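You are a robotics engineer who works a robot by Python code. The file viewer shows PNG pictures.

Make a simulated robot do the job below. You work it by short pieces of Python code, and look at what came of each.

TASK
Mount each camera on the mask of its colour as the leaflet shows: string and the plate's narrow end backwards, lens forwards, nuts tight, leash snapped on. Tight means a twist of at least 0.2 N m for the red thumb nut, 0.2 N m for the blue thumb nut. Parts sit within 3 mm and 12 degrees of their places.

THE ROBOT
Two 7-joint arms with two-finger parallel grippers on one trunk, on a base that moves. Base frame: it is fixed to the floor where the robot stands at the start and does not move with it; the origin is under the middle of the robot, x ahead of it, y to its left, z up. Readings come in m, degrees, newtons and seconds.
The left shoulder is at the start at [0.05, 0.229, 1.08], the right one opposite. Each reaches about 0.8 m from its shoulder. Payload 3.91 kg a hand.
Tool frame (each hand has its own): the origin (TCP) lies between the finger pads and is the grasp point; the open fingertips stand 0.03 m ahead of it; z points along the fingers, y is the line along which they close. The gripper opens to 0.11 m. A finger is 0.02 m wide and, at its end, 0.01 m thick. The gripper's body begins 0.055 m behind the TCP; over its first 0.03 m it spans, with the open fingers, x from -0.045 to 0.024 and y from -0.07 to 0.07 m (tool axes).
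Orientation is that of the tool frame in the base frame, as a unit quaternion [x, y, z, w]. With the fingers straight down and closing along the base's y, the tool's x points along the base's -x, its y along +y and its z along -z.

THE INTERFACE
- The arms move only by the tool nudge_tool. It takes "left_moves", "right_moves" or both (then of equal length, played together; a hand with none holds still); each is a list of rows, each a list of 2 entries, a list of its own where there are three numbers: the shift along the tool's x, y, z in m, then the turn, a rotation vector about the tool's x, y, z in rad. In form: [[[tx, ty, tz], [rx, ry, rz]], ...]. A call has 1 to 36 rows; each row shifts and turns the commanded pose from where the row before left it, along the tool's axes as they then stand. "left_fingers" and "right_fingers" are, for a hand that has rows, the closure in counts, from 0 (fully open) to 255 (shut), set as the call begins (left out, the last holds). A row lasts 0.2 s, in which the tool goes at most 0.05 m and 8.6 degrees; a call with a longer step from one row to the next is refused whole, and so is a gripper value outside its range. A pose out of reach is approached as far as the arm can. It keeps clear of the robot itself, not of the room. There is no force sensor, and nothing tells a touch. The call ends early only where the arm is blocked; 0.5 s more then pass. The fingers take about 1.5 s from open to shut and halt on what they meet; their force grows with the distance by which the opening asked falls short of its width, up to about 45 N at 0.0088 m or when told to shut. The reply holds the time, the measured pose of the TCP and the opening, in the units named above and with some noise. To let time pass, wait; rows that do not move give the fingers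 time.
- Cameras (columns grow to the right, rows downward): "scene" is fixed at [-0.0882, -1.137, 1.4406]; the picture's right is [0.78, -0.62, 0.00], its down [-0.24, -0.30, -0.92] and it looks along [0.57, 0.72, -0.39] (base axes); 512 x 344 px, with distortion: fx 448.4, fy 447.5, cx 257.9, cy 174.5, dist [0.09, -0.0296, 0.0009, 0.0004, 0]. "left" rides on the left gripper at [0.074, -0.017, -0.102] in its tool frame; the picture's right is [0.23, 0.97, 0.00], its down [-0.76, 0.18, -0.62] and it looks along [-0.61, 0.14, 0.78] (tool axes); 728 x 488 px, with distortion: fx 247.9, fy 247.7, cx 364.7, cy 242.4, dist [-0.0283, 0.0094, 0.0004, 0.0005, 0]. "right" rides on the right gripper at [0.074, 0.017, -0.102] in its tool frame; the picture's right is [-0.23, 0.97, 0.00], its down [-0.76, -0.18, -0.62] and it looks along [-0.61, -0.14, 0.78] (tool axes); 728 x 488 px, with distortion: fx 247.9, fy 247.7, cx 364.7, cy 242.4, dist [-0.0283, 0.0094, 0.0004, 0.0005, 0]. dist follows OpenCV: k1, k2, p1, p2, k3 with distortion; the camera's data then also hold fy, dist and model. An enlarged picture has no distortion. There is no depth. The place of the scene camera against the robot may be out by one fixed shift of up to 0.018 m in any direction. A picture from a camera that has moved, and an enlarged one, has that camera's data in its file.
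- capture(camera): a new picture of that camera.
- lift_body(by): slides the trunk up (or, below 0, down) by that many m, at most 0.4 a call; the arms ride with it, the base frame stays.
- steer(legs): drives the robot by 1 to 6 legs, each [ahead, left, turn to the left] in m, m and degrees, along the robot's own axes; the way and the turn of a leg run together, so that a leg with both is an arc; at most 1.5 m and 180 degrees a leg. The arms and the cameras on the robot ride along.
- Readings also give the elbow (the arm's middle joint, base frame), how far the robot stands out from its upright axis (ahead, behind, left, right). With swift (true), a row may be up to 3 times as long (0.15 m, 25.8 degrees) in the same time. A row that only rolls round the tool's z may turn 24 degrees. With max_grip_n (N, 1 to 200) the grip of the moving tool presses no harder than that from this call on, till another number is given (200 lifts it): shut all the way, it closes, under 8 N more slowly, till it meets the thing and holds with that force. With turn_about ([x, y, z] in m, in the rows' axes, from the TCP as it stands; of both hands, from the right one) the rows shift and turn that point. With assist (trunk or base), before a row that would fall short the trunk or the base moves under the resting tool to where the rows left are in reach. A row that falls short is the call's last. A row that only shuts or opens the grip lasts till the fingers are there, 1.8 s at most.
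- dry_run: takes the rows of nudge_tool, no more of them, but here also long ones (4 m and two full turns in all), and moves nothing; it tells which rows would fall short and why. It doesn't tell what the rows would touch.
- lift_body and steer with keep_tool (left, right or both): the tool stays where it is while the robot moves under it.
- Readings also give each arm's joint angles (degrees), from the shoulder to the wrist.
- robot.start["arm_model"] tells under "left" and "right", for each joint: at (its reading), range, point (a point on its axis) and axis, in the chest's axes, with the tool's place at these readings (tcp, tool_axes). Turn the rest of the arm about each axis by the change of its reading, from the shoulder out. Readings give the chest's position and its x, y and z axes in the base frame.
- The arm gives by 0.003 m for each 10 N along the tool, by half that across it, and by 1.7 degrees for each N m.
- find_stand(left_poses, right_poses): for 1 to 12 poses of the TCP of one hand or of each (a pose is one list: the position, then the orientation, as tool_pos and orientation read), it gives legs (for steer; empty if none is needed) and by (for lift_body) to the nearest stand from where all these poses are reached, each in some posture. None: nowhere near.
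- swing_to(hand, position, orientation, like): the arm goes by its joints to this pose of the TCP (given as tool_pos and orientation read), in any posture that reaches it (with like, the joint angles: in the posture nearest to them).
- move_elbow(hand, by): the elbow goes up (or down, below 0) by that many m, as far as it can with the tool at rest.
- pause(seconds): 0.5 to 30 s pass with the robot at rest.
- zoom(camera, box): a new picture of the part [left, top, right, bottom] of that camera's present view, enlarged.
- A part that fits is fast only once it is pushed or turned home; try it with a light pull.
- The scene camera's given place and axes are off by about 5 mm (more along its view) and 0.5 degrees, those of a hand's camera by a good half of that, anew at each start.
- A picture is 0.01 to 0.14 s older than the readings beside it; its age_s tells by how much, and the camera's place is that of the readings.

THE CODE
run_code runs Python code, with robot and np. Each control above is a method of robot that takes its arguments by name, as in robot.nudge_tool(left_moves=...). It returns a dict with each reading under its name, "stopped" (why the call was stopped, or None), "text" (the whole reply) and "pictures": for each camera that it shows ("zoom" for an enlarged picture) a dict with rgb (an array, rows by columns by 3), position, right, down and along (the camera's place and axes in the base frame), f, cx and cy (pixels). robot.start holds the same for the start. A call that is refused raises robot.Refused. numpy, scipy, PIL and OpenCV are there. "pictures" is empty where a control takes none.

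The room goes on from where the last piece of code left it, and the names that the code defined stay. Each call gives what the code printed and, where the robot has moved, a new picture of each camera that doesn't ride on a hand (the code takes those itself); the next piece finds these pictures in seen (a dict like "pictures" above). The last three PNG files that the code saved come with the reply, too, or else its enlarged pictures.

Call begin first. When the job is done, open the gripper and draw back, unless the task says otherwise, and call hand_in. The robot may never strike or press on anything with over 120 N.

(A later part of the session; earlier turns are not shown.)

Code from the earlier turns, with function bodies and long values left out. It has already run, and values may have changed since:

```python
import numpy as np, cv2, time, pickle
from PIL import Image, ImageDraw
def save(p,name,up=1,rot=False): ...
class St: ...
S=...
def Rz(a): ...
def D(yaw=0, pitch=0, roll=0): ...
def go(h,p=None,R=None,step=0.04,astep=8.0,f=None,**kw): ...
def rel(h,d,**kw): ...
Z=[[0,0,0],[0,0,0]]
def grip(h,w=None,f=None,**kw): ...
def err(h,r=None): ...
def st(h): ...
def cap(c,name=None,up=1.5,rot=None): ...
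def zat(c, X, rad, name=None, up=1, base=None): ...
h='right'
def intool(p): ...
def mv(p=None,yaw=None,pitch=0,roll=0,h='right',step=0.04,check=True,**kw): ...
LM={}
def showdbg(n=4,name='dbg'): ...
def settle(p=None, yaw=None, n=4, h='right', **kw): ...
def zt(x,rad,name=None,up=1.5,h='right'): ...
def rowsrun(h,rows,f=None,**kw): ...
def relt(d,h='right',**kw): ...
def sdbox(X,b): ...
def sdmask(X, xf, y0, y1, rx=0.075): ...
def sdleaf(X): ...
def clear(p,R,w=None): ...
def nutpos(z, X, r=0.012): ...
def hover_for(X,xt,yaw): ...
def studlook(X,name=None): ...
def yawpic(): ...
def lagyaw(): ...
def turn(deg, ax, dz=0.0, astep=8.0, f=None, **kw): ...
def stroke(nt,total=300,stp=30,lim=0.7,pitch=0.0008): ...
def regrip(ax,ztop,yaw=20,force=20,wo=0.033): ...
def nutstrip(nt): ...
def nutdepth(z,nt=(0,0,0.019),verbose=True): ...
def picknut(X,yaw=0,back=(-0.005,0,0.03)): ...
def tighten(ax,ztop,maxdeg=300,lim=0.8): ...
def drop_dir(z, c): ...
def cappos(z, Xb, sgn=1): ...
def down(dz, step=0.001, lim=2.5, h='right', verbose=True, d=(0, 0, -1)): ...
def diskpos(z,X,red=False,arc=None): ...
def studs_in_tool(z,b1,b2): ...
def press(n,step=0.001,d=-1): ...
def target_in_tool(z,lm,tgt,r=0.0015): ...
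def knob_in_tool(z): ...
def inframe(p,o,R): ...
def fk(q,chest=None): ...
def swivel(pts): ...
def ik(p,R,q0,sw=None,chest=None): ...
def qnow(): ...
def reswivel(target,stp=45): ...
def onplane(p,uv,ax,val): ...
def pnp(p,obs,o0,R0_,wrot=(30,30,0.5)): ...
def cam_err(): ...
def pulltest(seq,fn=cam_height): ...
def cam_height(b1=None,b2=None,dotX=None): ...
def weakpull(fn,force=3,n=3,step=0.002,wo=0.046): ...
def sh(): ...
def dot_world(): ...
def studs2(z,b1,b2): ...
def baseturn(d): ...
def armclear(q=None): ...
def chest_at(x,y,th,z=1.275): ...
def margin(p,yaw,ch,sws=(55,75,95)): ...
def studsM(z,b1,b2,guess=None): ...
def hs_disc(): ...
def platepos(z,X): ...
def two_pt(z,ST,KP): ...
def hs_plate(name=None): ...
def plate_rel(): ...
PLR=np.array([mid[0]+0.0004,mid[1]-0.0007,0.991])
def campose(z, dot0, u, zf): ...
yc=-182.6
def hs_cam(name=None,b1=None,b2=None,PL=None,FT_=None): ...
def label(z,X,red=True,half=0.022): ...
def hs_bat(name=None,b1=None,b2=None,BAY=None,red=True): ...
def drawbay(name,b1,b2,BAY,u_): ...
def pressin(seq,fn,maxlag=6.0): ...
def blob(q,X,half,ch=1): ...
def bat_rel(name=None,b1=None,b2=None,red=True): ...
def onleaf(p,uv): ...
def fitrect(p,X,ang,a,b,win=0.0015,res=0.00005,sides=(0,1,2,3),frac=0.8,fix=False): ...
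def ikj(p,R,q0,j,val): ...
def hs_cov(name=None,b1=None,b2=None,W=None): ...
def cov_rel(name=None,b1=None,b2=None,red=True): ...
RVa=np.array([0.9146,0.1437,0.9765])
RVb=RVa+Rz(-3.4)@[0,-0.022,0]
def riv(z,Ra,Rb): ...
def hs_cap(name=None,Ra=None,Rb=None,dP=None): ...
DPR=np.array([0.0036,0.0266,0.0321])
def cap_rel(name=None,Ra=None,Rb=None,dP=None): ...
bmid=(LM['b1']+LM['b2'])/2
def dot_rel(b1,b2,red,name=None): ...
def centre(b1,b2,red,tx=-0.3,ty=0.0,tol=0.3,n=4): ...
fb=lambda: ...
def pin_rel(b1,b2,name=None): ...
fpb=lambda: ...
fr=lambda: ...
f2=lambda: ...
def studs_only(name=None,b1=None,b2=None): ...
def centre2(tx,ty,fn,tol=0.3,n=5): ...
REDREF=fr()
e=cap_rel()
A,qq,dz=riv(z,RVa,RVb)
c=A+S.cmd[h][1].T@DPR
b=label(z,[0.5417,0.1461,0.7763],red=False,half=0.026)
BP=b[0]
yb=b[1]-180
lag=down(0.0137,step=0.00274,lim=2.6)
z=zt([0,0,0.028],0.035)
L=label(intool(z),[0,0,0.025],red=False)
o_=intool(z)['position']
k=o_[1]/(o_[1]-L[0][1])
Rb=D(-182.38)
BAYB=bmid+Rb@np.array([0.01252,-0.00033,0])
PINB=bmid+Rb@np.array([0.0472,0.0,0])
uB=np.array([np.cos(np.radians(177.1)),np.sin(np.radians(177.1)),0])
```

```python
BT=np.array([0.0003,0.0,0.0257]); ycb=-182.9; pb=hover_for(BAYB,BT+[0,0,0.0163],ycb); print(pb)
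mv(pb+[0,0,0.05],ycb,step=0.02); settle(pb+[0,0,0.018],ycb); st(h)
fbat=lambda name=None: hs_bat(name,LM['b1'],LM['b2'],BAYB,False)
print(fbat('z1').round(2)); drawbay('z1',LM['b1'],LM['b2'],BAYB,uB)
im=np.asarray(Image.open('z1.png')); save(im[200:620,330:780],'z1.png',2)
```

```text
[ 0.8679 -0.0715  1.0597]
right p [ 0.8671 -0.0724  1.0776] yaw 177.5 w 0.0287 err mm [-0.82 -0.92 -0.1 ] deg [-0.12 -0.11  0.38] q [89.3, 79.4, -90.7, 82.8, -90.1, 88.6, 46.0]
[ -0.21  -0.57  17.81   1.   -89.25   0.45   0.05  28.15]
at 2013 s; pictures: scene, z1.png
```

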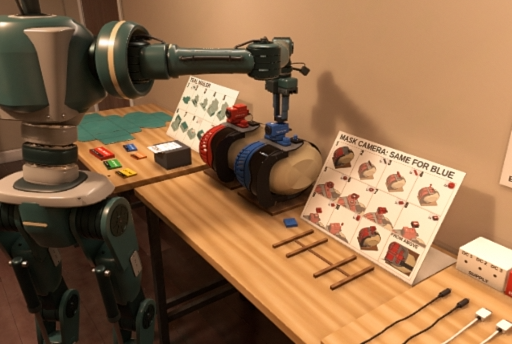

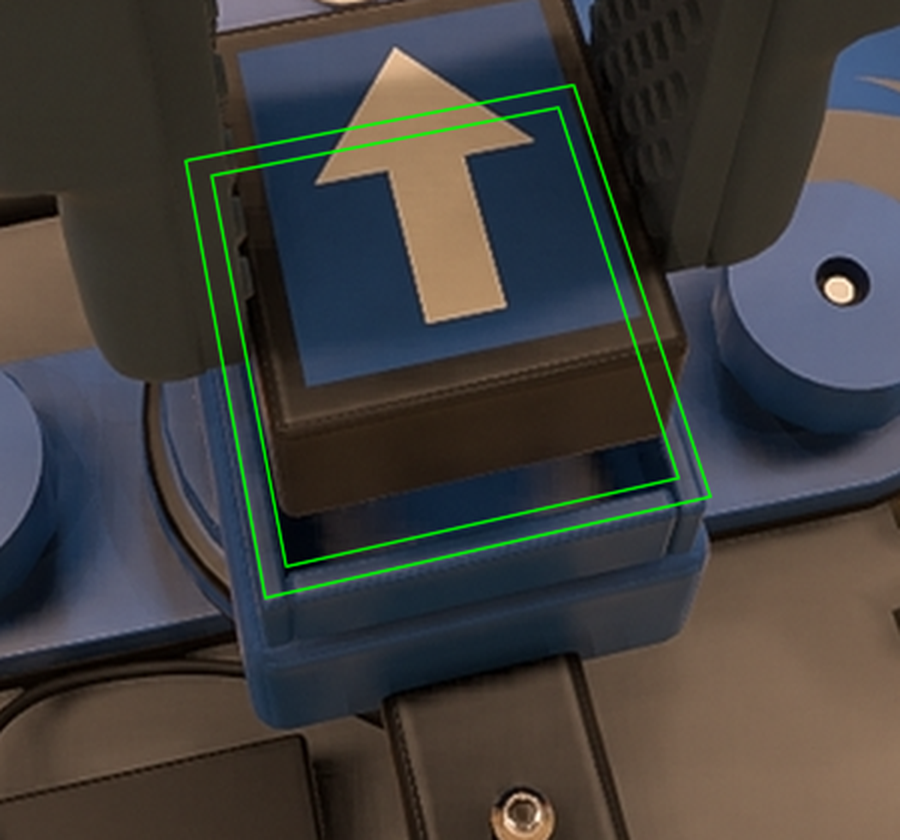

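```python
S.free=False; relt([-0.0002,-0.0005,0.0055]); e=fbat(); print(e.round(2))
for k in range(4):
    if np.hypot(e[0],e[1])<0.3: break
    relt([e[0]/1000*0.7,e[1]/1000*0.7,0]); e=fbat(); print(e.round(2))
pressin([-1.5,-1.5,-1.5,-2,-2,-1.5,-1,-1,-0.7,-0.7,-0.7,-0.7,-0.7,-0.7,-0.7,-0.7],fbat,4.2); z=zt([0.0,0,0.03],0.04,'z1')
```

```text
[ -0.23   0.81  12.58   1.   -89.21   0.4    0.05  28.15]
[ -0.26   0.16  12.54   1.   -89.23   0.45   0.02  28.15]
[  0.27  -0.72  12.46   1.   -89.25   0.44   0.    28.16]
[ -0.22   0.01  13.16   1.   -89.25   0.42   0.    28.1 ]
cmd 1070.7 read 1072.7 lag 2.0 [ -0.34   0.06  12.26   1.   -89.24   0.45   0.    28.15]
cmd 1069.2 read 1069.6 lag 0.4 [ -0.33  -0.05   9.94   1.   -89.26   0.4    0.    28.15]
cmd 1067.7 read 1068.7 lag 1.0 [ -0.    -0.29   8.88   1.   -89.28   0.4    0.    28.15]
cmd 1065.7 read 1066.8 lag 1.1 [  0.    -0.26   7.48   1.   -89.25   0.4    0.    28.15]
cmd 1063.7 read 1065.1 lag 1.4 [ -0.06  -0.18   6.31   1.   -89.26   0.4    0.02  28.15]
cmd 1062.2 read 1065.4 lag 3.2 [ -0.08  -0.19   5.37   1.   -89.26   0.45   0.02  28.15]
cmd 1061.2 read 1065.0 lag 3.8 [ -0.16  -0.19   5.04   1.   -89.26   0.42   0.02  28.15]
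cmd 1060.2 read 1063.4 lag 3.2 [ -0.14  -0.18   4.29   1.   -89.25   0.43   0.    28.1 ]
cmd 1059.5 read 1063.2 lag 3.7 [ -0.15  -0.17   4.16   1.   -89.26   0.42   0.    28.1 ]
cmd 1058.8 read 1061.7 lag 2.9 [ -0.13  -0.2    1.81   1.   -89.26   0.43   0.03  28.1 ]
cmd 1058.1 read 1061.7 lag 3.6 [ -0.16  -0.18   1.77   1.   -89.26   0.4    0.    28.15]
cmd 1057.4 read 1060.9 lag 3.5 [ -0.14  -0.2    0.79   1.   -89.26   0.42  -0.01  28.14]
cmd 1056.7 read 1059.6 lag 2.9 [ -0.12  -0.18  -0.06   1.   -89.25   0.42   0.05  28.1 ]
cmd 1056.0 read 1059.6 lag 3.6 [ -0.1   -0.22  -0.08   1.   -89.27   0.42  -0.01  28.14]
cmd 1055.3 read 1059.5 lag 4.2 [ -0.11  -0.21  -0.11   1.   -89.27   0.4    0.02  28.15]
cmd 1054.6 read 1059.5 lag 4.9 [ -0.09  -0.17  -0.23   1.   -89.27   0.41   0.03  28.14]
at 2022 s; pictures: scene, z1.png
```

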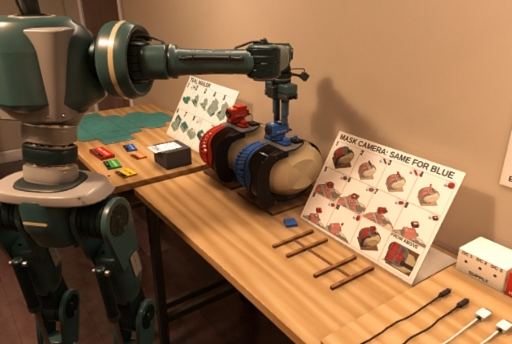

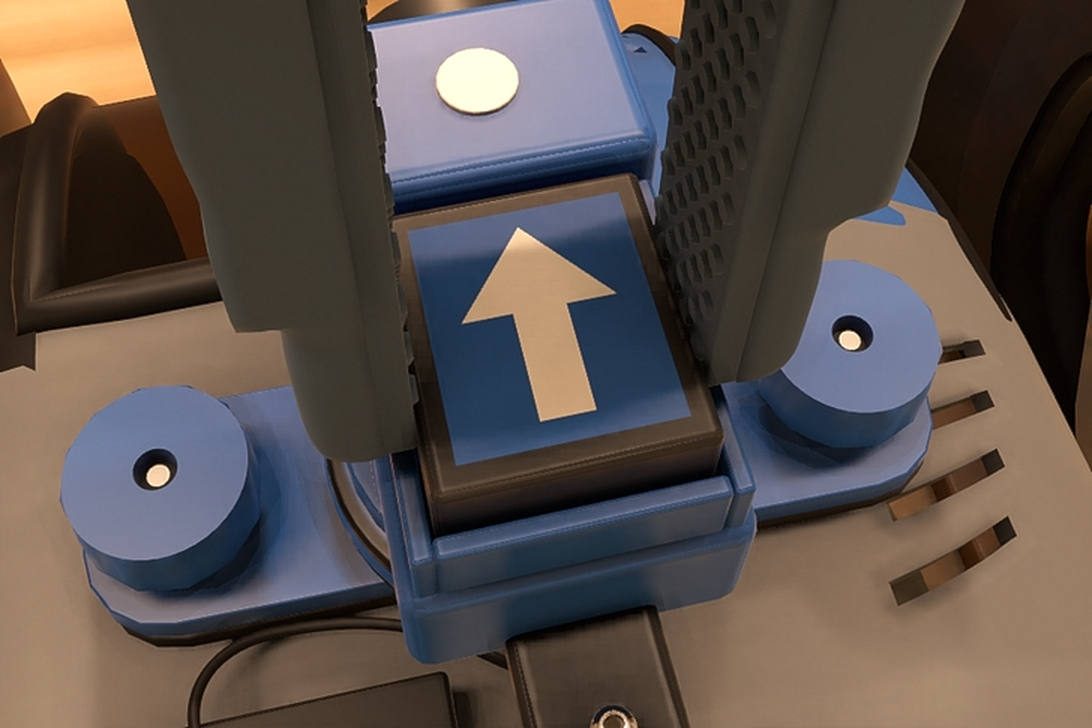

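```python
import inspect
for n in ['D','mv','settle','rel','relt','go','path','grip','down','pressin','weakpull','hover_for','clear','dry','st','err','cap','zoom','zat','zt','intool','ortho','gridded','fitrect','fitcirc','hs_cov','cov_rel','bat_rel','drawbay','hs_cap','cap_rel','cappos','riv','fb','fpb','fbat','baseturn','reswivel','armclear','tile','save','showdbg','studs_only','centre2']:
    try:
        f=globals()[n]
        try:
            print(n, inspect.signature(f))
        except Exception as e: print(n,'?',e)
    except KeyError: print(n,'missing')
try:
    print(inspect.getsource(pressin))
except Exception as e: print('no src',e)
print(S.__dict__.keys() if hasattr(S,'__dict__') else S)
st()
```

```text
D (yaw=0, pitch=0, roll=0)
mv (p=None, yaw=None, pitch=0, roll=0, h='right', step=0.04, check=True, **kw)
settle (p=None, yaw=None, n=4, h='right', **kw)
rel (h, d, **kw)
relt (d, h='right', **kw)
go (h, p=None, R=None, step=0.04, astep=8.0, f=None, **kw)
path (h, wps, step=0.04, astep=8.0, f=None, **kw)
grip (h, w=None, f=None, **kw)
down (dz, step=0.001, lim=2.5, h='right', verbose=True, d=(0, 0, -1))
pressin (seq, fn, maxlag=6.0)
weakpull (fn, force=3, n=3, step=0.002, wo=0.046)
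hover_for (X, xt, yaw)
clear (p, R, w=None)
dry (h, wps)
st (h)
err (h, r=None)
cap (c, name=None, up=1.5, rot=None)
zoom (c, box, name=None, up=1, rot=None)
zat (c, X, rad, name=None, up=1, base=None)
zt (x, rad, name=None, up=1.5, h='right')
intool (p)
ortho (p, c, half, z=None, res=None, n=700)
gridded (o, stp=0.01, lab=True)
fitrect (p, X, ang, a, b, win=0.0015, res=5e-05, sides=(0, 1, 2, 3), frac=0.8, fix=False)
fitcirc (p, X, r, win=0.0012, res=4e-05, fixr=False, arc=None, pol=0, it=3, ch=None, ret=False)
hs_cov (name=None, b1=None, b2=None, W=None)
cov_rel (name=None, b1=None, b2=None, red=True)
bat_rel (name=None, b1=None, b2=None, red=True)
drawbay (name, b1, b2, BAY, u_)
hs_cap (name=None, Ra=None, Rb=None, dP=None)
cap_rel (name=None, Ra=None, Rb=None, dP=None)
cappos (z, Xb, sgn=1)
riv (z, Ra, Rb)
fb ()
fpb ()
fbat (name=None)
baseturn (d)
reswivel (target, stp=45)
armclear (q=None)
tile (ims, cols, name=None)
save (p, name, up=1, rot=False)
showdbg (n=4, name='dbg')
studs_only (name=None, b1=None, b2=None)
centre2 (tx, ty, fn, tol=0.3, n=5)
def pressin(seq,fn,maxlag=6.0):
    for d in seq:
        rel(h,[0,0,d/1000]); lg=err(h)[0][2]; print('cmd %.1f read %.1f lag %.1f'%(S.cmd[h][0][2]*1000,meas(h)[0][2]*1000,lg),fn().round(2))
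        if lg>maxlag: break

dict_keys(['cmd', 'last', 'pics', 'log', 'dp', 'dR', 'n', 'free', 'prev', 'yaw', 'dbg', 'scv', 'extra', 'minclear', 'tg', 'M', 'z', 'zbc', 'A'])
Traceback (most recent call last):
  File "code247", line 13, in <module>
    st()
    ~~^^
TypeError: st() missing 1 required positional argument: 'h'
at 2022 s; pictures: none, as the robot has not moved
```

```python
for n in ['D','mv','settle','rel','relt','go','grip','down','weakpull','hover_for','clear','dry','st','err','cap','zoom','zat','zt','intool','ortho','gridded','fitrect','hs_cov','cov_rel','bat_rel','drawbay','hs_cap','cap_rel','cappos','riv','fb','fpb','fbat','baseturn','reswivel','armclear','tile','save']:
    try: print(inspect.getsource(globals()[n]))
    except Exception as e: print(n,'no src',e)
st('right')
```

```text
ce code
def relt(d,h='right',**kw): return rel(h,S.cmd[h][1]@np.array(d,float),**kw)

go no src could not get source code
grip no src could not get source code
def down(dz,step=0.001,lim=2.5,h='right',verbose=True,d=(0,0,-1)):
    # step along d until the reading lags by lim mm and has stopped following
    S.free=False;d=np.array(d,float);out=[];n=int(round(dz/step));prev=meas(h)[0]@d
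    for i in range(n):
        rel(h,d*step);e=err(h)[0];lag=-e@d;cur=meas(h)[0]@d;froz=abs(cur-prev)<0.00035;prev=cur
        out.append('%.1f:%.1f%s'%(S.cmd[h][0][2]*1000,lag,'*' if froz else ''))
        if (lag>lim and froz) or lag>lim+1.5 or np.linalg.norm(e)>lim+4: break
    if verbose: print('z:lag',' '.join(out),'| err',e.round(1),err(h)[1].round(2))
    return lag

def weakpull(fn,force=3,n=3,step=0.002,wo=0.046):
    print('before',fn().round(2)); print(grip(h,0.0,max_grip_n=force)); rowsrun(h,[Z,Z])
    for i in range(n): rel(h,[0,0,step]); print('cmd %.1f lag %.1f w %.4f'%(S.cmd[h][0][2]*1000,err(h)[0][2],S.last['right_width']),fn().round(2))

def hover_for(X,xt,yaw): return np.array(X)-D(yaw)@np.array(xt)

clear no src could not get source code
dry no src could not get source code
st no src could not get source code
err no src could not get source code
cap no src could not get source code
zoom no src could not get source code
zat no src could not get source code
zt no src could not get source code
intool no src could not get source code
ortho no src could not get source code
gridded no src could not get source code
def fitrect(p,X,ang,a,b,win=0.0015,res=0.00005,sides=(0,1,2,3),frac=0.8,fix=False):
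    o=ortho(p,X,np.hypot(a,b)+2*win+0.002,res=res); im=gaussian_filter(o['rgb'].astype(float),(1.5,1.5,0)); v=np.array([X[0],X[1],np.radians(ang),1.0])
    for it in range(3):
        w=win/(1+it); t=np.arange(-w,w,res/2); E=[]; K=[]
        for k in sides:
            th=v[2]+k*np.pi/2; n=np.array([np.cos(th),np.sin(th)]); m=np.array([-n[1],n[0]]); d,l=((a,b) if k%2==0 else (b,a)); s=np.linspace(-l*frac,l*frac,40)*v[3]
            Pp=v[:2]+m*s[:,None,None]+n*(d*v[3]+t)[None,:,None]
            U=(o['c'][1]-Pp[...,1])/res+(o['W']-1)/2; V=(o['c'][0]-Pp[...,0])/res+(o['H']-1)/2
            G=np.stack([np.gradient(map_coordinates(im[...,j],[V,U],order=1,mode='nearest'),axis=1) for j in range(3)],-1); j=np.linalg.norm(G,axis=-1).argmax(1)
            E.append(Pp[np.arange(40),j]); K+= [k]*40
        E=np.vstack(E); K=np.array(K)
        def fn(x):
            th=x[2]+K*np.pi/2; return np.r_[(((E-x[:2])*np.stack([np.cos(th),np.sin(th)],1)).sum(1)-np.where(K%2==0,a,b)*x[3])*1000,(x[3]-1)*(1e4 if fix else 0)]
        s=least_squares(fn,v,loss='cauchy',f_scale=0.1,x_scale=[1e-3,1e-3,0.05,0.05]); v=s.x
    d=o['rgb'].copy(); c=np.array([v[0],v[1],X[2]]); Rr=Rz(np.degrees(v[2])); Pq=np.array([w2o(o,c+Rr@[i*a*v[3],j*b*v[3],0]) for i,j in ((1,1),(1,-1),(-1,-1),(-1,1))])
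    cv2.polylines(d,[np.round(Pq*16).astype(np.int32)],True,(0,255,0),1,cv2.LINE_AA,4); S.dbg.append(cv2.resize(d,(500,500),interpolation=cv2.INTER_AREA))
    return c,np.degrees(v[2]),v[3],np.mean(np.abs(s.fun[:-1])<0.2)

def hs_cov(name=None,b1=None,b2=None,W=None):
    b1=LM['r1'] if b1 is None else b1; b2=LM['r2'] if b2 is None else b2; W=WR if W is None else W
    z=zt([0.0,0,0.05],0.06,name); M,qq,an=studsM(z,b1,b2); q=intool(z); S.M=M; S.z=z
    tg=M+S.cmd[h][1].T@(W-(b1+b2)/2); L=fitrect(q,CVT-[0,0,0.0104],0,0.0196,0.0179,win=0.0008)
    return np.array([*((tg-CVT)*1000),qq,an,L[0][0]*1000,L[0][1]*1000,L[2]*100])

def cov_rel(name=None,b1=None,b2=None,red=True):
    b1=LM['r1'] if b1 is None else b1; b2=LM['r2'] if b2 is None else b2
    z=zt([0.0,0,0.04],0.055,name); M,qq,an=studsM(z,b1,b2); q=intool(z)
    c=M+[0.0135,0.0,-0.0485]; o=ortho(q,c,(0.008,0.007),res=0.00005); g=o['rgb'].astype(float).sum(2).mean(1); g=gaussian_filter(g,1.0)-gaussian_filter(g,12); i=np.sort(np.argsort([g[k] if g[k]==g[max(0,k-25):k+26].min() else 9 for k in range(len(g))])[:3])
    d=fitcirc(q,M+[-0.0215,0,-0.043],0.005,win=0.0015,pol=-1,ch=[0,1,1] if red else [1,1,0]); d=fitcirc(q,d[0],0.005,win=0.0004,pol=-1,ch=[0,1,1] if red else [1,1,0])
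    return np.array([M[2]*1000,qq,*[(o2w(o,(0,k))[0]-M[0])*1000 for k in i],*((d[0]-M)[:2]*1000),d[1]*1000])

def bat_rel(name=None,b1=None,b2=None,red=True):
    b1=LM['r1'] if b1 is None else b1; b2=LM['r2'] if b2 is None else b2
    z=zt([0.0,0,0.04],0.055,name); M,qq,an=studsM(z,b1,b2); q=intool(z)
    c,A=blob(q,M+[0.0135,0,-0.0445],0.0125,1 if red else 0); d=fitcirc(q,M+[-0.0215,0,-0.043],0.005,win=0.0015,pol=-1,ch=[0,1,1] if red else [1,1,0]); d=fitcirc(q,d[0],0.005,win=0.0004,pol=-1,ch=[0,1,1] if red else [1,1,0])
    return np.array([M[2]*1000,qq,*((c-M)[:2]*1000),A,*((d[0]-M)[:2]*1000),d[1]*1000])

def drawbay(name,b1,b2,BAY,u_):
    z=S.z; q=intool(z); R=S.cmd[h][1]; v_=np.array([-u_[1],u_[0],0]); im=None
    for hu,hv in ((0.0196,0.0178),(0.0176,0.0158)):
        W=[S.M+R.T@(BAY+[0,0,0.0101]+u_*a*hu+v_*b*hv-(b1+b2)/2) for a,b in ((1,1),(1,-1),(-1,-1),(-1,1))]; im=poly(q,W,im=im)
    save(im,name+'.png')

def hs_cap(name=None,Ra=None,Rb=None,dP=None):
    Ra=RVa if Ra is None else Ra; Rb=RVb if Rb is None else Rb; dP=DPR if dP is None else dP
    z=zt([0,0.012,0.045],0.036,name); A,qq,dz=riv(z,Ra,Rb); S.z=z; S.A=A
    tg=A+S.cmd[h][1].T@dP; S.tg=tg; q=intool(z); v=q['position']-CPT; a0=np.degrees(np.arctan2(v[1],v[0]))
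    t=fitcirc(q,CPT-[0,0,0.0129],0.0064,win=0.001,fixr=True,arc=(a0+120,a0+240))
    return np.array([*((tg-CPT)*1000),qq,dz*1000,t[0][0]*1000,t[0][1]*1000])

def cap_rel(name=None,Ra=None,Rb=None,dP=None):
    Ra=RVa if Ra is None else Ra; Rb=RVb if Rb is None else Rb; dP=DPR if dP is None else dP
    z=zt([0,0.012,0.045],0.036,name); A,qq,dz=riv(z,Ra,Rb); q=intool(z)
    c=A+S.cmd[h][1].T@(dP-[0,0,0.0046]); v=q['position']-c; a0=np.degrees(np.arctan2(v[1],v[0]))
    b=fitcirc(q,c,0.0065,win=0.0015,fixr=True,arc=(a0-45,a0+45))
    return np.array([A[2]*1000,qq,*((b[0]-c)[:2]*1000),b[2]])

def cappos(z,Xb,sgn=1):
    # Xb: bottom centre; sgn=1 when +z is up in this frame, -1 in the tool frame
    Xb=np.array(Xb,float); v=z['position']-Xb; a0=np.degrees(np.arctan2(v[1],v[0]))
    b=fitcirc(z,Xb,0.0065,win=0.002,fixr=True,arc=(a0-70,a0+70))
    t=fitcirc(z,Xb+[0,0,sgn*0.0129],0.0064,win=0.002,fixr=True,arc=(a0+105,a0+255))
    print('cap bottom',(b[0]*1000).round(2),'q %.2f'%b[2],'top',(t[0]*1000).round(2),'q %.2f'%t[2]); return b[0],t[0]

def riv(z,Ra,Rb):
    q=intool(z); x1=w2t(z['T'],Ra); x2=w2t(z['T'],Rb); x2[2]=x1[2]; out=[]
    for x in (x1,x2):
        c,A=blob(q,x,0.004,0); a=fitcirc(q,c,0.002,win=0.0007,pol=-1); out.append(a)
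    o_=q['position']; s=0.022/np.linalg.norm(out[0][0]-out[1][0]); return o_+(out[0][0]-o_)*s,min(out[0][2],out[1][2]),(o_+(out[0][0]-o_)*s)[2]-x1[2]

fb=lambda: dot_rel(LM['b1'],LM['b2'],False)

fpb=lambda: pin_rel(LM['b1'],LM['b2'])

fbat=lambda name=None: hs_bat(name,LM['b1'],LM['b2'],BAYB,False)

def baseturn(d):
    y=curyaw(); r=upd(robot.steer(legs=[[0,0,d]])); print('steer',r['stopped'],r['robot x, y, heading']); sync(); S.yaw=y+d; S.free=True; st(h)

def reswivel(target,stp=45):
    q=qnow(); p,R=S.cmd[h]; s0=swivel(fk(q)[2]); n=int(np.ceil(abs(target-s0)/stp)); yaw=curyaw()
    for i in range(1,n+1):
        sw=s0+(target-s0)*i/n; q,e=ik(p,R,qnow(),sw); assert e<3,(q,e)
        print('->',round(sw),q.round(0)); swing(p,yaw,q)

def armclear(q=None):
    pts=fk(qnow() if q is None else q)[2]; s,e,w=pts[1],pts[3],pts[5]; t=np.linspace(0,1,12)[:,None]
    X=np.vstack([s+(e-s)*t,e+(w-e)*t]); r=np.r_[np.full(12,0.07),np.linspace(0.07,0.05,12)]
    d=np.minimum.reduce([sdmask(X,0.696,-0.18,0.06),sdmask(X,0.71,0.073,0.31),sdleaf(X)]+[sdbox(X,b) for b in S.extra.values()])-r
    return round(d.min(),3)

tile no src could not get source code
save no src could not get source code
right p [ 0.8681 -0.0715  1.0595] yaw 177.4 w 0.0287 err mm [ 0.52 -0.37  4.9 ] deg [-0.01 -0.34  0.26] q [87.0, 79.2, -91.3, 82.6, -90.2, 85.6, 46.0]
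at 2022 s; pictures: none, as the robot has not moved
```

```python
print(fbat().round(2))
for d in (2,2.4): rel(h,[0,0,d/1000]); print(err(h)[0].round(1))
print(fbat().round(2))
print(grip(h,0.04,max_grip_n=20)); rowsrun(h,[Z,Z])
print(bat_rel(None,LM['b1'],LM['b2'],False).round(2))
rel(h,[0,0,0.012]); S.free=True; S.n[h]=2
print(bat_rel('b1',LM['b1'],LM['b2'],False).round(2)); st(h)
cap('right','r')
```

```text
[ -0.1   -0.17  -0.23   1.   -89.27   0.4    0.02  28.15]
[ 0.5 -0.4  2.8]
[ 0.6 -0.4  0.5]
[ -0.02  -0.22  -0.14   1.   -89.27   0.42   0.    28.1 ]
0.0401
[ 70.57   1.    11.58  -0.44 166.78 -22.7   -0.52   5.02]
[ 82.47   1.    11.64  -0.47 167.24 -22.65  -0.55   5.  ]
right p [ 0.8678 -0.0713  1.0724] yaw 177.5 w 0.0401 err mm [ 0.22 -0.17  1.4 ] deg [0.23 0.22 0.38] q [88.0, 79.3, -90.2, 82.4, -89.8, 87.7, 45.7]
at 2024 s; pictures: scene, b1.png, r.png
```

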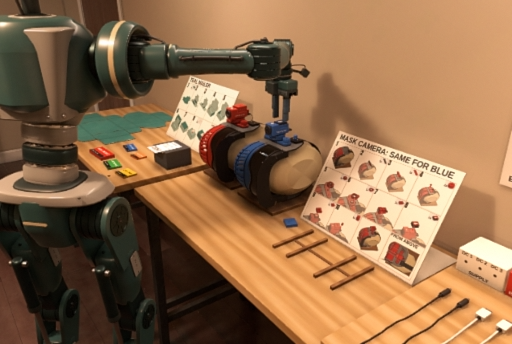

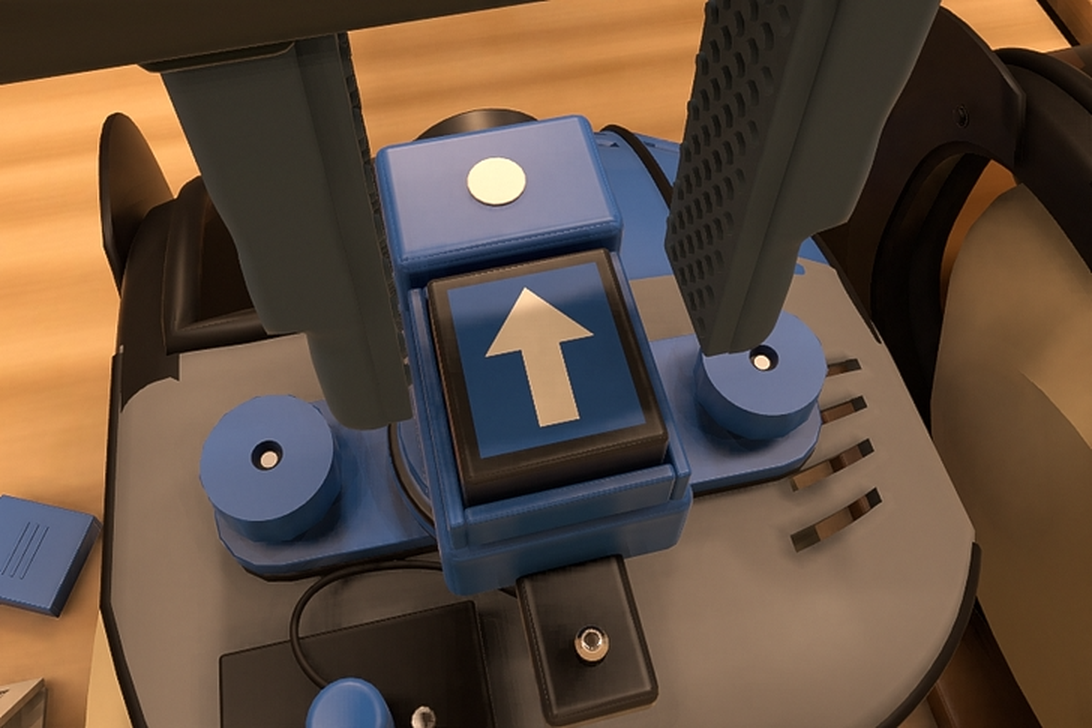

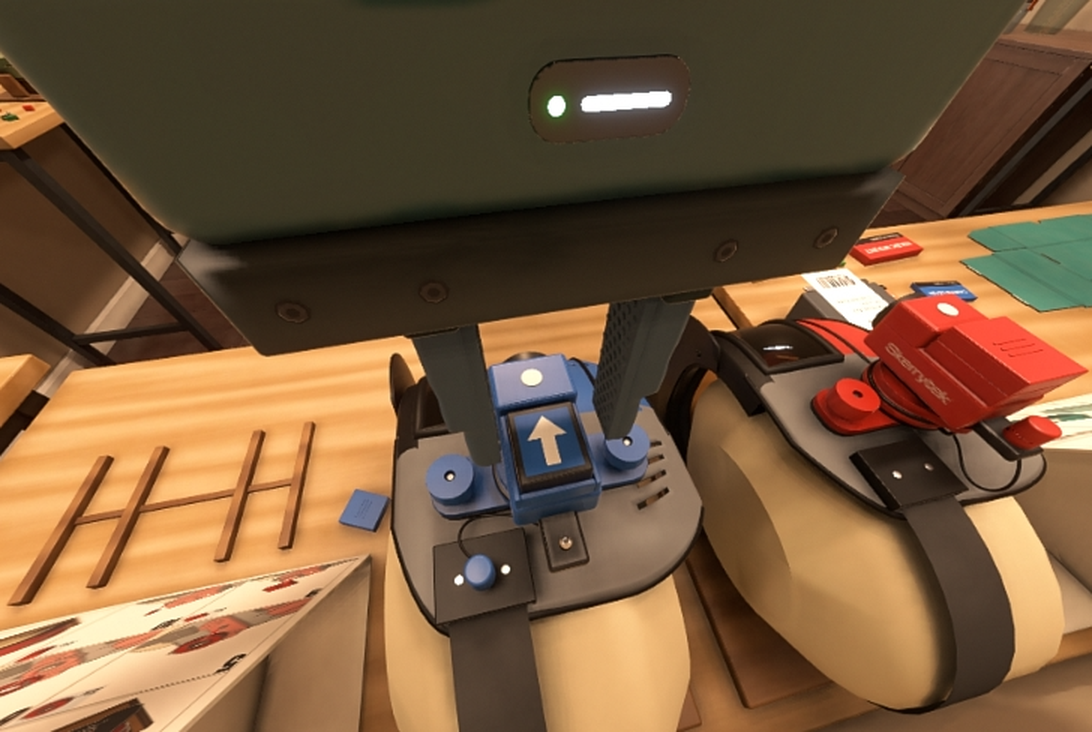

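```python
print(grip(h,0.0,max_grip_n=10)); rowsrun(h,[Z,Z])
rel(h,[0,0,-0.004]); st(h)
down(0.011,step=0.001,lim=3.5)
for d in (2,2,4): rel(h,[0,0,d/1000])
print(grip(h,0.04,max_grip_n=20)); rowsrun(h,[Z,Z])
print(bat_rel('b1',LM['b1'],LM['b2'],False).round(2)); S.free=True; S.n[h]=2; st(h)
```

```text
0.0
right p [ 0.8681 -0.0711  1.066 ] yaw 177.5 w 0.0 err mm [ 0.28  0.02 -0.63] deg [0.12 0.11 0.19] q [87.4, 79.3, -90.4, 82.5, -89.8, 87.0, 45.8]
z:lag 1065.6:-0.1 1064.6:0.3 1063.6:0.4 1062.6:1.4* 1061.6:2.4* 1060.6:3.4* 1059.6:4.3* | err [0.2 0.3 4.3] [ 0.   -0.    0.19]
0.04
[ 79.05   1.    11.64  -0.44 166.87 -22.64  -0.53   4.98]
right p [ 0.868  -0.071   1.0687] yaw 177.4 w 0.04 err mm [0.18 0.12 1.07] deg [0.12 0.11 0.08] q [87.3, 79.3, -90.0, 82.5, -89.9, 87.3, 45.9]
at 2034 s; pictures: scene, b1.png
```

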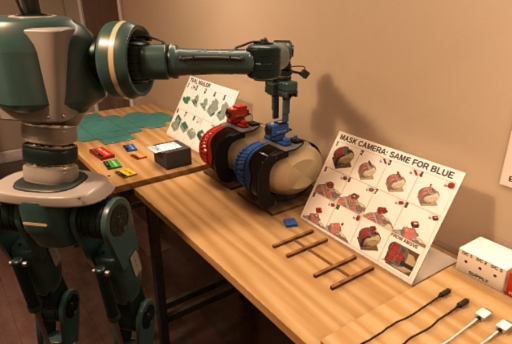

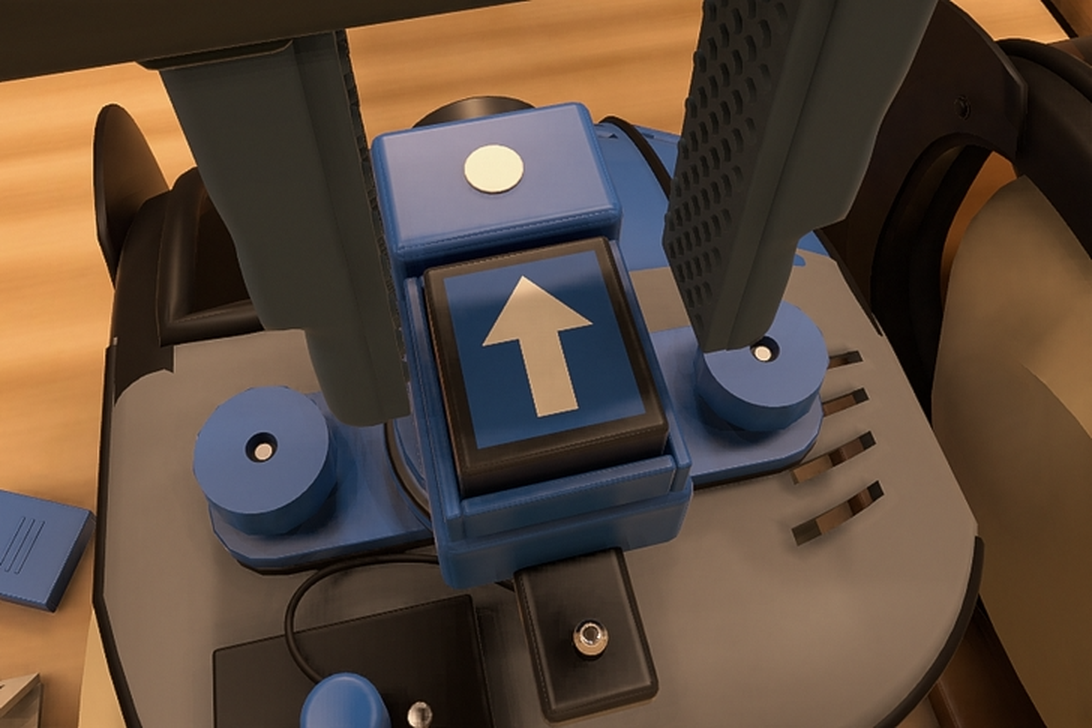

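```python
rel(h,[0,0,0.05]); st(h)
print(robot.start['arm_model']['right'] if False else [ (j['range']) for j in robot.start['arm_model']['right']['joints']] if 'joints' in robot.start['arm_model']['right'] else robot.start['arm_model']['right'])
CV=np.array([0.761,-0.241,0.792])
for yaw in (-117,-297,-207,-27):
    for pitch,roll in ((0,0),(10,0),(-10,0),(0,10),(0,-10)):
        R=D(yaw,pitch,roll); q,e=ik(CV,R,qnow(),85)
        print(yaw,pitch,roll,clear(CV,R,0.052),q.round(0),round(e,1),armclear(q))
print(S.extra)
```

```text
right p [ 0.8678 -0.072   1.1198] yaw 177.5 w 0.04 err mm [-0.01 -0.59  1.45] deg [ 0.15 -0.    0.13] q [91.7, 79.2, -86.1, 82.4, -90.1, 95.5, 45.9]
{'at': [144.4, 40.85, -91.54, 98.0, -41.2, 115.16, -111.87], 'range': [[-66.0, 170.0], [-23.0, 147.0], [-147.0, 147.0], [2.0, 144.0], [-164.0, 164.0], [-115.0, 115.0], [-172.0, 172.0]], 'point': [[0.05, -0.1646, 0.0], [0.05, -0.229, 0.0], [0.0909, -0.2898, 0.0572], [0.1945, -0.4167, 0.201], [0.2367, -0.3469, 0.2554], [0.3055, -0.1756, 0.3422], [0.3055, -0.1756, 0.2872]], 'axis': [[0.0, -1.0, 0.0], [0.8131, 0.0, -0.5821], [0.4403, -0.6541, 0.615], [-0.8026, 0.0203, 0.5961], [0.3372, 0.8398, 0.4255], [-0.928, 0.3726, 0.0001], [0.0, 0.0003, -1.0]], 'slides': [False, False, False, False, False, False, False], 'tcp': [0.3056, -0.1755, 0.1522], 'tool_axes': [[-1.0, 0.0001, 0.0], [0.0001, 1.0, 0.0003], [0.0, 0.0003, -1.0]]}
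-117 0 0 (np.float64(-0.017128546429137637), 'bvisor') [ -29.   61.    5.   76. -111.   60.  -40.] 0.0 0.013
-117 10 0 (np.float64(-0.0327688099979008), 'blue') [ -19.   63.   -5.   75. -117.   68.  -33.] 0.0 -0.017
-117 -10 0 (np.float64(-0.01403948828910584), 'bvisor') [ -35.   59.   13.   76. -102.   53.  -49.] 0.0 0.041
-117 0 10 (np.float64(-0.024243340131234886), 'blue') [ -35.   59.    9.   84. -125.   55.  -28.] 0.0 -0.0
-117 0 -10 (np.float64(-0.017272211696741868), 'bvisor') [-19.  63.  -2.  66. -99.  67. -50.] 0.0 0.027
-297 0 0 (np.float64(0.0064915114137829855), 'bvisor') [ -29.   61.    5.   76. -111.   60.  140.] 0.0 0.013
-297 10 0 (np.float64(0.009042234679452026), 'leaf') [ -35.   59.   13.   76. -102.   53.  131.] 0.0 0.042
-297 -10 0 (np.float64(-0.01018946132024906), 'bvisor') [ -19.   63.   -5.   75. -117.   68.  147.] 0.0 -0.016
-297 0 10 (np.float64(0.0035810344539286562), 'leaf') [-19.  63.  -2.  66. -99.  67. 130.] 0.0 0.027
-297 0 -10 (np.float64(-0.000229615851254944), 'bvisor') [ -35.   59.    9.   84. -125.   55.  152.] 0.0 0.0
-207 0 0 (np.float64(-0.01361122571086279), 'bvisor') [ -29.   61.    5.   76. -111.   60.   50.] 0.0 0.013
-207 10 0 (np.float64(-0.009102893053126004), 'bvisor') [-19.  63.  -2.  66. -99.  67.  40.] 0.0 0.027
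-207 -10 0 (np.float64(-0.01738561845684991), 'bvisor') [ -35.   59.    9.   84. -125.   55.   62.] 0.0 0.0
-207 0 10 (np.float64(-0.01731524888278707), 'bvisor') [ -19.   63.   -5.   75. -117.   68.   57.] 0.0 -0.017
-207 0 -10 (np.float64(-0.004140450680049257), 'bvisor') [ -35.   59.   13.   76. -102.   53.   41.] 0.0 0.042
-27 0 0 (np.float64(-0.014065216210602305), 'bvisor') [ -29.   61.    5.   76. -111.   60. -130.] 0.0 0.013
-27 10 0 (np.float64(-0.017442060012418492), 'bvisor') [ -35.   59.    9.   84. -125.   55. -118.] 0.0 0.0
-27 -10 0 (np.float64(-0.011194215928960374), 'bvisor') [ -19.   63.   -2.   66.  -99.   67. -140.] 0.0 0.027
-27 0 10 (np.float64(-0.0045944411797888), 'bvisor') [ -35.   59.   13.   76. -102.   53. -139.] 0.0 0.042
-27 0 -10 (np.float64(-0.01742987391342643), 'bvisor') [ -19.   63.   -5.   75. -117.   68. -123.] 0.0 -0.017
{'bluecam': (0.8, 0.915, -0.1, -0.045, 0.98, 1.04), 'redcam': (0.82, 0.93, 0.145, 0.2, 0.98, 1.045)}
at 2035 s; pictures: scene
```

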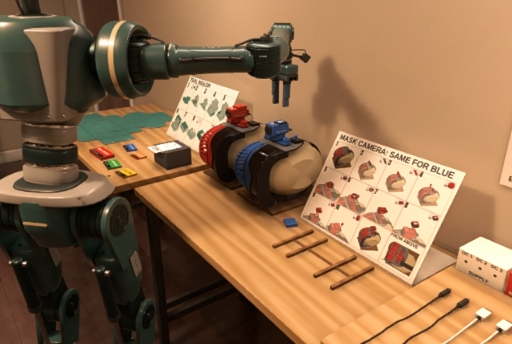

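```python
r=S.last
for k,v in r.items():
    if k not in ('text','pictures'): print(k, np.round(v,3) if isinstance(v,(list,np.ndarray)) and not isinstance(v[0],(str,dict)) else v)
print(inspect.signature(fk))
import dis
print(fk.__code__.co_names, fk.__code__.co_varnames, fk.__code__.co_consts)
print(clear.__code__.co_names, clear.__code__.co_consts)
```

```text
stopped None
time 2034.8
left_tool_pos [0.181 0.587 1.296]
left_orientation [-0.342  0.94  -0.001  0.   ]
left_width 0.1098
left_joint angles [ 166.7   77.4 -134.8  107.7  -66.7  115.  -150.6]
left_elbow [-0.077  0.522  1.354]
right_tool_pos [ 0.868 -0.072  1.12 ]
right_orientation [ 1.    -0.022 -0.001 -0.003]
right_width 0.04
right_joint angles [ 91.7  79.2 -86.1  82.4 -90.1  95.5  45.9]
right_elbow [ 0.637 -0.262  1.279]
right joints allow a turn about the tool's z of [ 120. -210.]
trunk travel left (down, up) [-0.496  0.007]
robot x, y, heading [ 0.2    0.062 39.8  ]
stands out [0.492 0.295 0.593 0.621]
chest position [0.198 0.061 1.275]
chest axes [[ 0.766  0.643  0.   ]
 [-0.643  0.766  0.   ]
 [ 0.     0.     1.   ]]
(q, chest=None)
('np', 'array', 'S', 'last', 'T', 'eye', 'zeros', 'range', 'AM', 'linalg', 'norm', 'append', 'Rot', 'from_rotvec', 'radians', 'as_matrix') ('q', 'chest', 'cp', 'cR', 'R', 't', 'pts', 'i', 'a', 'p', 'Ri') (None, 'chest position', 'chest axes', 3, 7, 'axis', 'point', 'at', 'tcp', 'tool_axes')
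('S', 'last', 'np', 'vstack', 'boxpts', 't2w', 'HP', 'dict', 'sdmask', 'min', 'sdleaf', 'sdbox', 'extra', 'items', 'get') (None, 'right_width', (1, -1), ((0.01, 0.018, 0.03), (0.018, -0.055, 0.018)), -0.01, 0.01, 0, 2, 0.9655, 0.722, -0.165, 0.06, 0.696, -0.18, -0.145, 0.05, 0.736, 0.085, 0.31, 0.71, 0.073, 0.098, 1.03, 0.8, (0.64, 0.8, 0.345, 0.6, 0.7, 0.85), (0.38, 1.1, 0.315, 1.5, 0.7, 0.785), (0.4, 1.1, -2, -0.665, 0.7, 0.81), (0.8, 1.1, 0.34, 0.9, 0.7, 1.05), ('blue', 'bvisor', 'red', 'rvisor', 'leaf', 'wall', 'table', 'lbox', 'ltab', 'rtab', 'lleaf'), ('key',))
at 2035 s; pictures: none, as the robot has not moved
```

```python
def armclear2(q,chest):
    pts=fk(q,chest)[2]; s,e,w=pts[1],pts[3],pts[5]; t=np.linspace(0,1,12)[:,None]
    X=np.vstack([s+(e-s)*t,e+(w-e)*t]); r=np.r_[np.full(12,0.07),np.linspace(0.07,0.05,12)]
    d=np.minimum.reduce([sdmask(X,0.696,-0.18,0.06),sdmask(X,0.71,0.073,0.31),sdleaf(X)]+[sdbox(X,b) for b in S.extra.values()])-r
    return round(d.min(),3),pts[3].round(3)
for hd in (39.8,25.8,10):
  for cz in (1.275,1.15,1.05):
    ch=(np.array([0.198,0.061,cz]),Rz(hd))
    for sw in (60,85):
        q,e=ik(CV,D(-297),np.array([60,70,-70,80,-90,80,150.]),sw,ch)
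        print(hd,cz,sw,q.round(0),round(e,1),armclear2(q,ch))
print(fk(qnow(),(np.array([0.198,0.061,1.275]),Rz(39.8)))[0], fk(qnow())[0])
```

```text
39.8 1.275 60 [-23.  77. -21.  77. -94.  45. 145.] 0.0 (np.float64(0.013), array([ 0.565, -0.322,  1.195]))
39.8 1.275 85 [ -28.   62.    5.   77. -111.   60.  140.] 0.0 (np.float64(0.013), array([ 0.518, -0.326,  1.137]))
39.8 1.15 60 [  70.  102. -107.   95.  -88.   53.  148.] 0.0 (np.float64(0.013), array([ 0.544, -0.348,  1.161]))
39.8 1.15 85 [ 121.  113. -139.   95. -104.   72.  146.] 0.0 (np.float64(0.013), array([ 0.503, -0.361,  1.08 ]))
39.8 1.05 60 [ 44. 112. -74. 102. -78.  61. 146.] 0.0 (np.float64(0.013), array([ 0.521, -0.351,  1.125]))
39.8 1.05 85 [  96.  112. -106.  102.  -94.   80.  147.] 0.0 (np.float64(0.013), array([ 0.495, -0.372,  1.034]))
25.8 1.275 60 [ 53.  67. -98.  69. -89.  46. 146.] 0.0 (np.float64(0.013), array([ 0.562, -0.327,  1.19 ]))
25.8 1.275 85 [  21.   63.  -48.   69. -108.   60.  143.] 0.0 (np.float64(0.013), array([ 0.521, -0.336,  1.137]))
25.8 1.15 60 [ 105.   78. -141.   88.  -85.   54.  150.] 0.0 (np.float64(0.013), array([ 0.546, -0.359,  1.156]))
25.8 1.15 85 [  19.   77.  -38.   88. -102.   72.  149.] 0.0 (np.float64(0.013), array([ 0.51 , -0.375,  1.08 ]))
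25.8 1.05 60 [ 130.   83. -147.   94.  -86.   74.  150.] 6.5 (np.float64(0.008), array([ 0.519, -0.379,  1.068]))
25.8 1.05 85 [ 37.  87. -47.  95. -93.  80. 151.] 0.0 (np.float64(0.013), array([ 0.504, -0.388,  1.033]))
10 1.275 60 [  68.   41. -115.   53.  -79.   49.  138.] 0.0 (np.float64(0.013), array([ 0.541, -0.305,  1.176]))
10 1.275 85 [  54.   43.  -82.   53. -101.   60.  138.] 0.0 (np.float64(0.013), array([ 0.513, -0.316,  1.134]))
10 1.15 60 [  91.   51. -126.   74.  -78.   57.  146.] 0.0 (np.float64(0.013), array([ 0.531, -0.348,  1.144]))
10 1.15 85 [ 68.  56. -87.  74. -98.  72. 147.] 0.0 (np.float64(0.013), array([ 0.505, -0.365,  1.078]))
10 1.05 60 [ 111.   53. -136.   82.  -72.   64.  147.] 0.0 (np.float64(0.013), array([ 0.515, -0.36 ,  1.107]))
10 1.05 85 [ 84.  60. -94.  82. -92.  81. 149.] 0.0 (np.float64(0.013), array([ 0.5  , -0.381,  1.031]))
[ 0.8665 -0.0745  1.1177] [ 0.8667 -0.0719  1.118 ]
at 2035 s; pictures: none, as the robot has not moved
```

```python
grip(h,0.052,max_grip_n=20)
mv([0.868,-0.072,1.16],-182.6); mv([0.78,-0.06,1.16],-200); st(h)
baseturn(-16)
print(S.yaw, swivel(fk(qnow())[2]))
mv([0.72,-0.23,1.13],-297); st(h); print(swivel(fk(qnow())[2]),armclear())
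p=cap('right','r')
```

```text
right p [ 0.7807 -0.06    1.1611] yaw 160.0 w 0.0519 err mm [ 0.56 -0.    0.88] deg [-0.23 -0.24 -0.03] q [94.5, 87.5, -81.1, 105.2, -86.6, 102.9, 78.1]
steer None [0.1968, 0.0611, 24.2]
right p [ 0.724  -0.2156  1.1614] yaw 144.3 w 0.0519 err mm [0. 0. 0.] deg [0. 0. 0.] q [94.6, 87.4, -81.0, 105.0, -86.4, 103.0, 77.9]
-216.00719567035253 98.40003107475988
right p [ 0.7194 -0.2291  1.1269] yaw 62.5 w 0.0519 err mm [-0.3   0.45 -1.55] deg [ 0.03 -0.05 -0.24] q [87.5, 90.7, -79.7, 106.3, -87.8, 97.4, 157.1]
94.79022889607718 0.268
at 2041 s; pictures: scene, r.png
```

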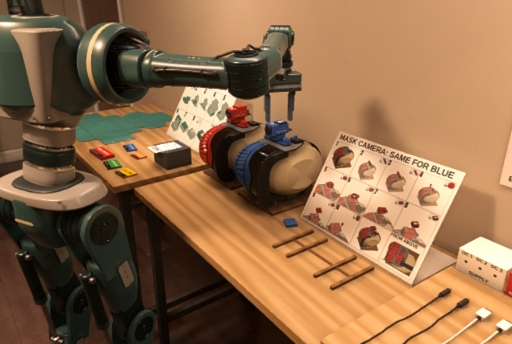

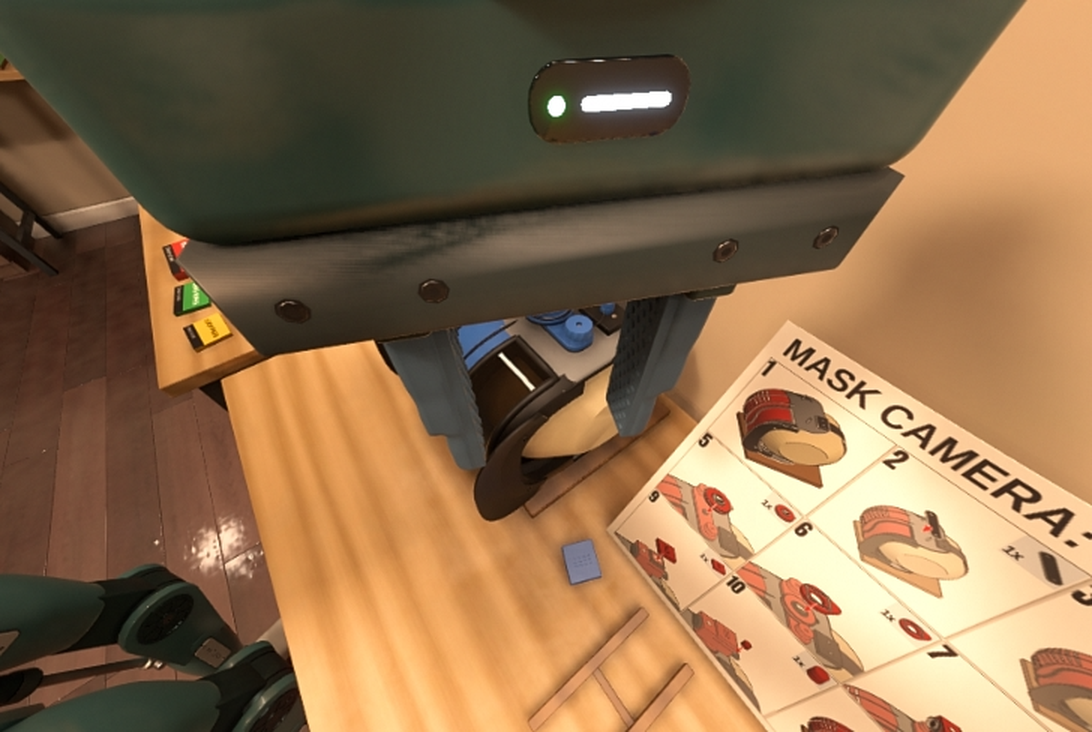

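```python
mv([0.755,-0.253,1.10],-297); st(h)
mv([0.755,-0.253,1.02],-297); st(h); print(swivel(fk(qnow())[2]),armclear())
S.dbg=[]
z=zat('right',[0.761,-0.241,0.7703],0.05,'z1')
r_=fitrect(z,np.array([0.761,-0.241,0.7703]),63,0.0198,0.018,win=0.004); print(r_)
r_=fitrect(z,r_[0],r_[1],0.0198,0.018); print(r_)
showdbg(2)
p=cap('right','r')
```

```text
right p [ 0.7555 -0.2519  1.0987] yaw 62.8 w 0.0519 err mm [ 0.33  0.73 -0.87] deg [ 0.08 -0.13 -0.11] q [84.3, 87.8, -81.6, 96.3, -89.9, 92.6, 149.7]
right p [ 0.7544 -0.2532  1.0207] yaw 63.3 w 0.0519 err mm [-0.45 -0.15  0.52] deg [0.03 0.12 0.26] q [75.7, 86.8, -86.7, 95.2, -91.8, 79.2, 149.3]
82.98134746827245 0.184
(array([ 0.7622, -0.2427,  0.7703]), np.float64(62.26411690975917), np.float64(0.9763971392757022), np.float64(0.66875))
(array([ 0.7622, -0.2427,  0.7703]), np.float64(62.27537689767483), np.float64(0.9763186264134247), np.float64(0.75625))
at 2043 s; pictures: scene, z1.png, dbg.png, r.png
```

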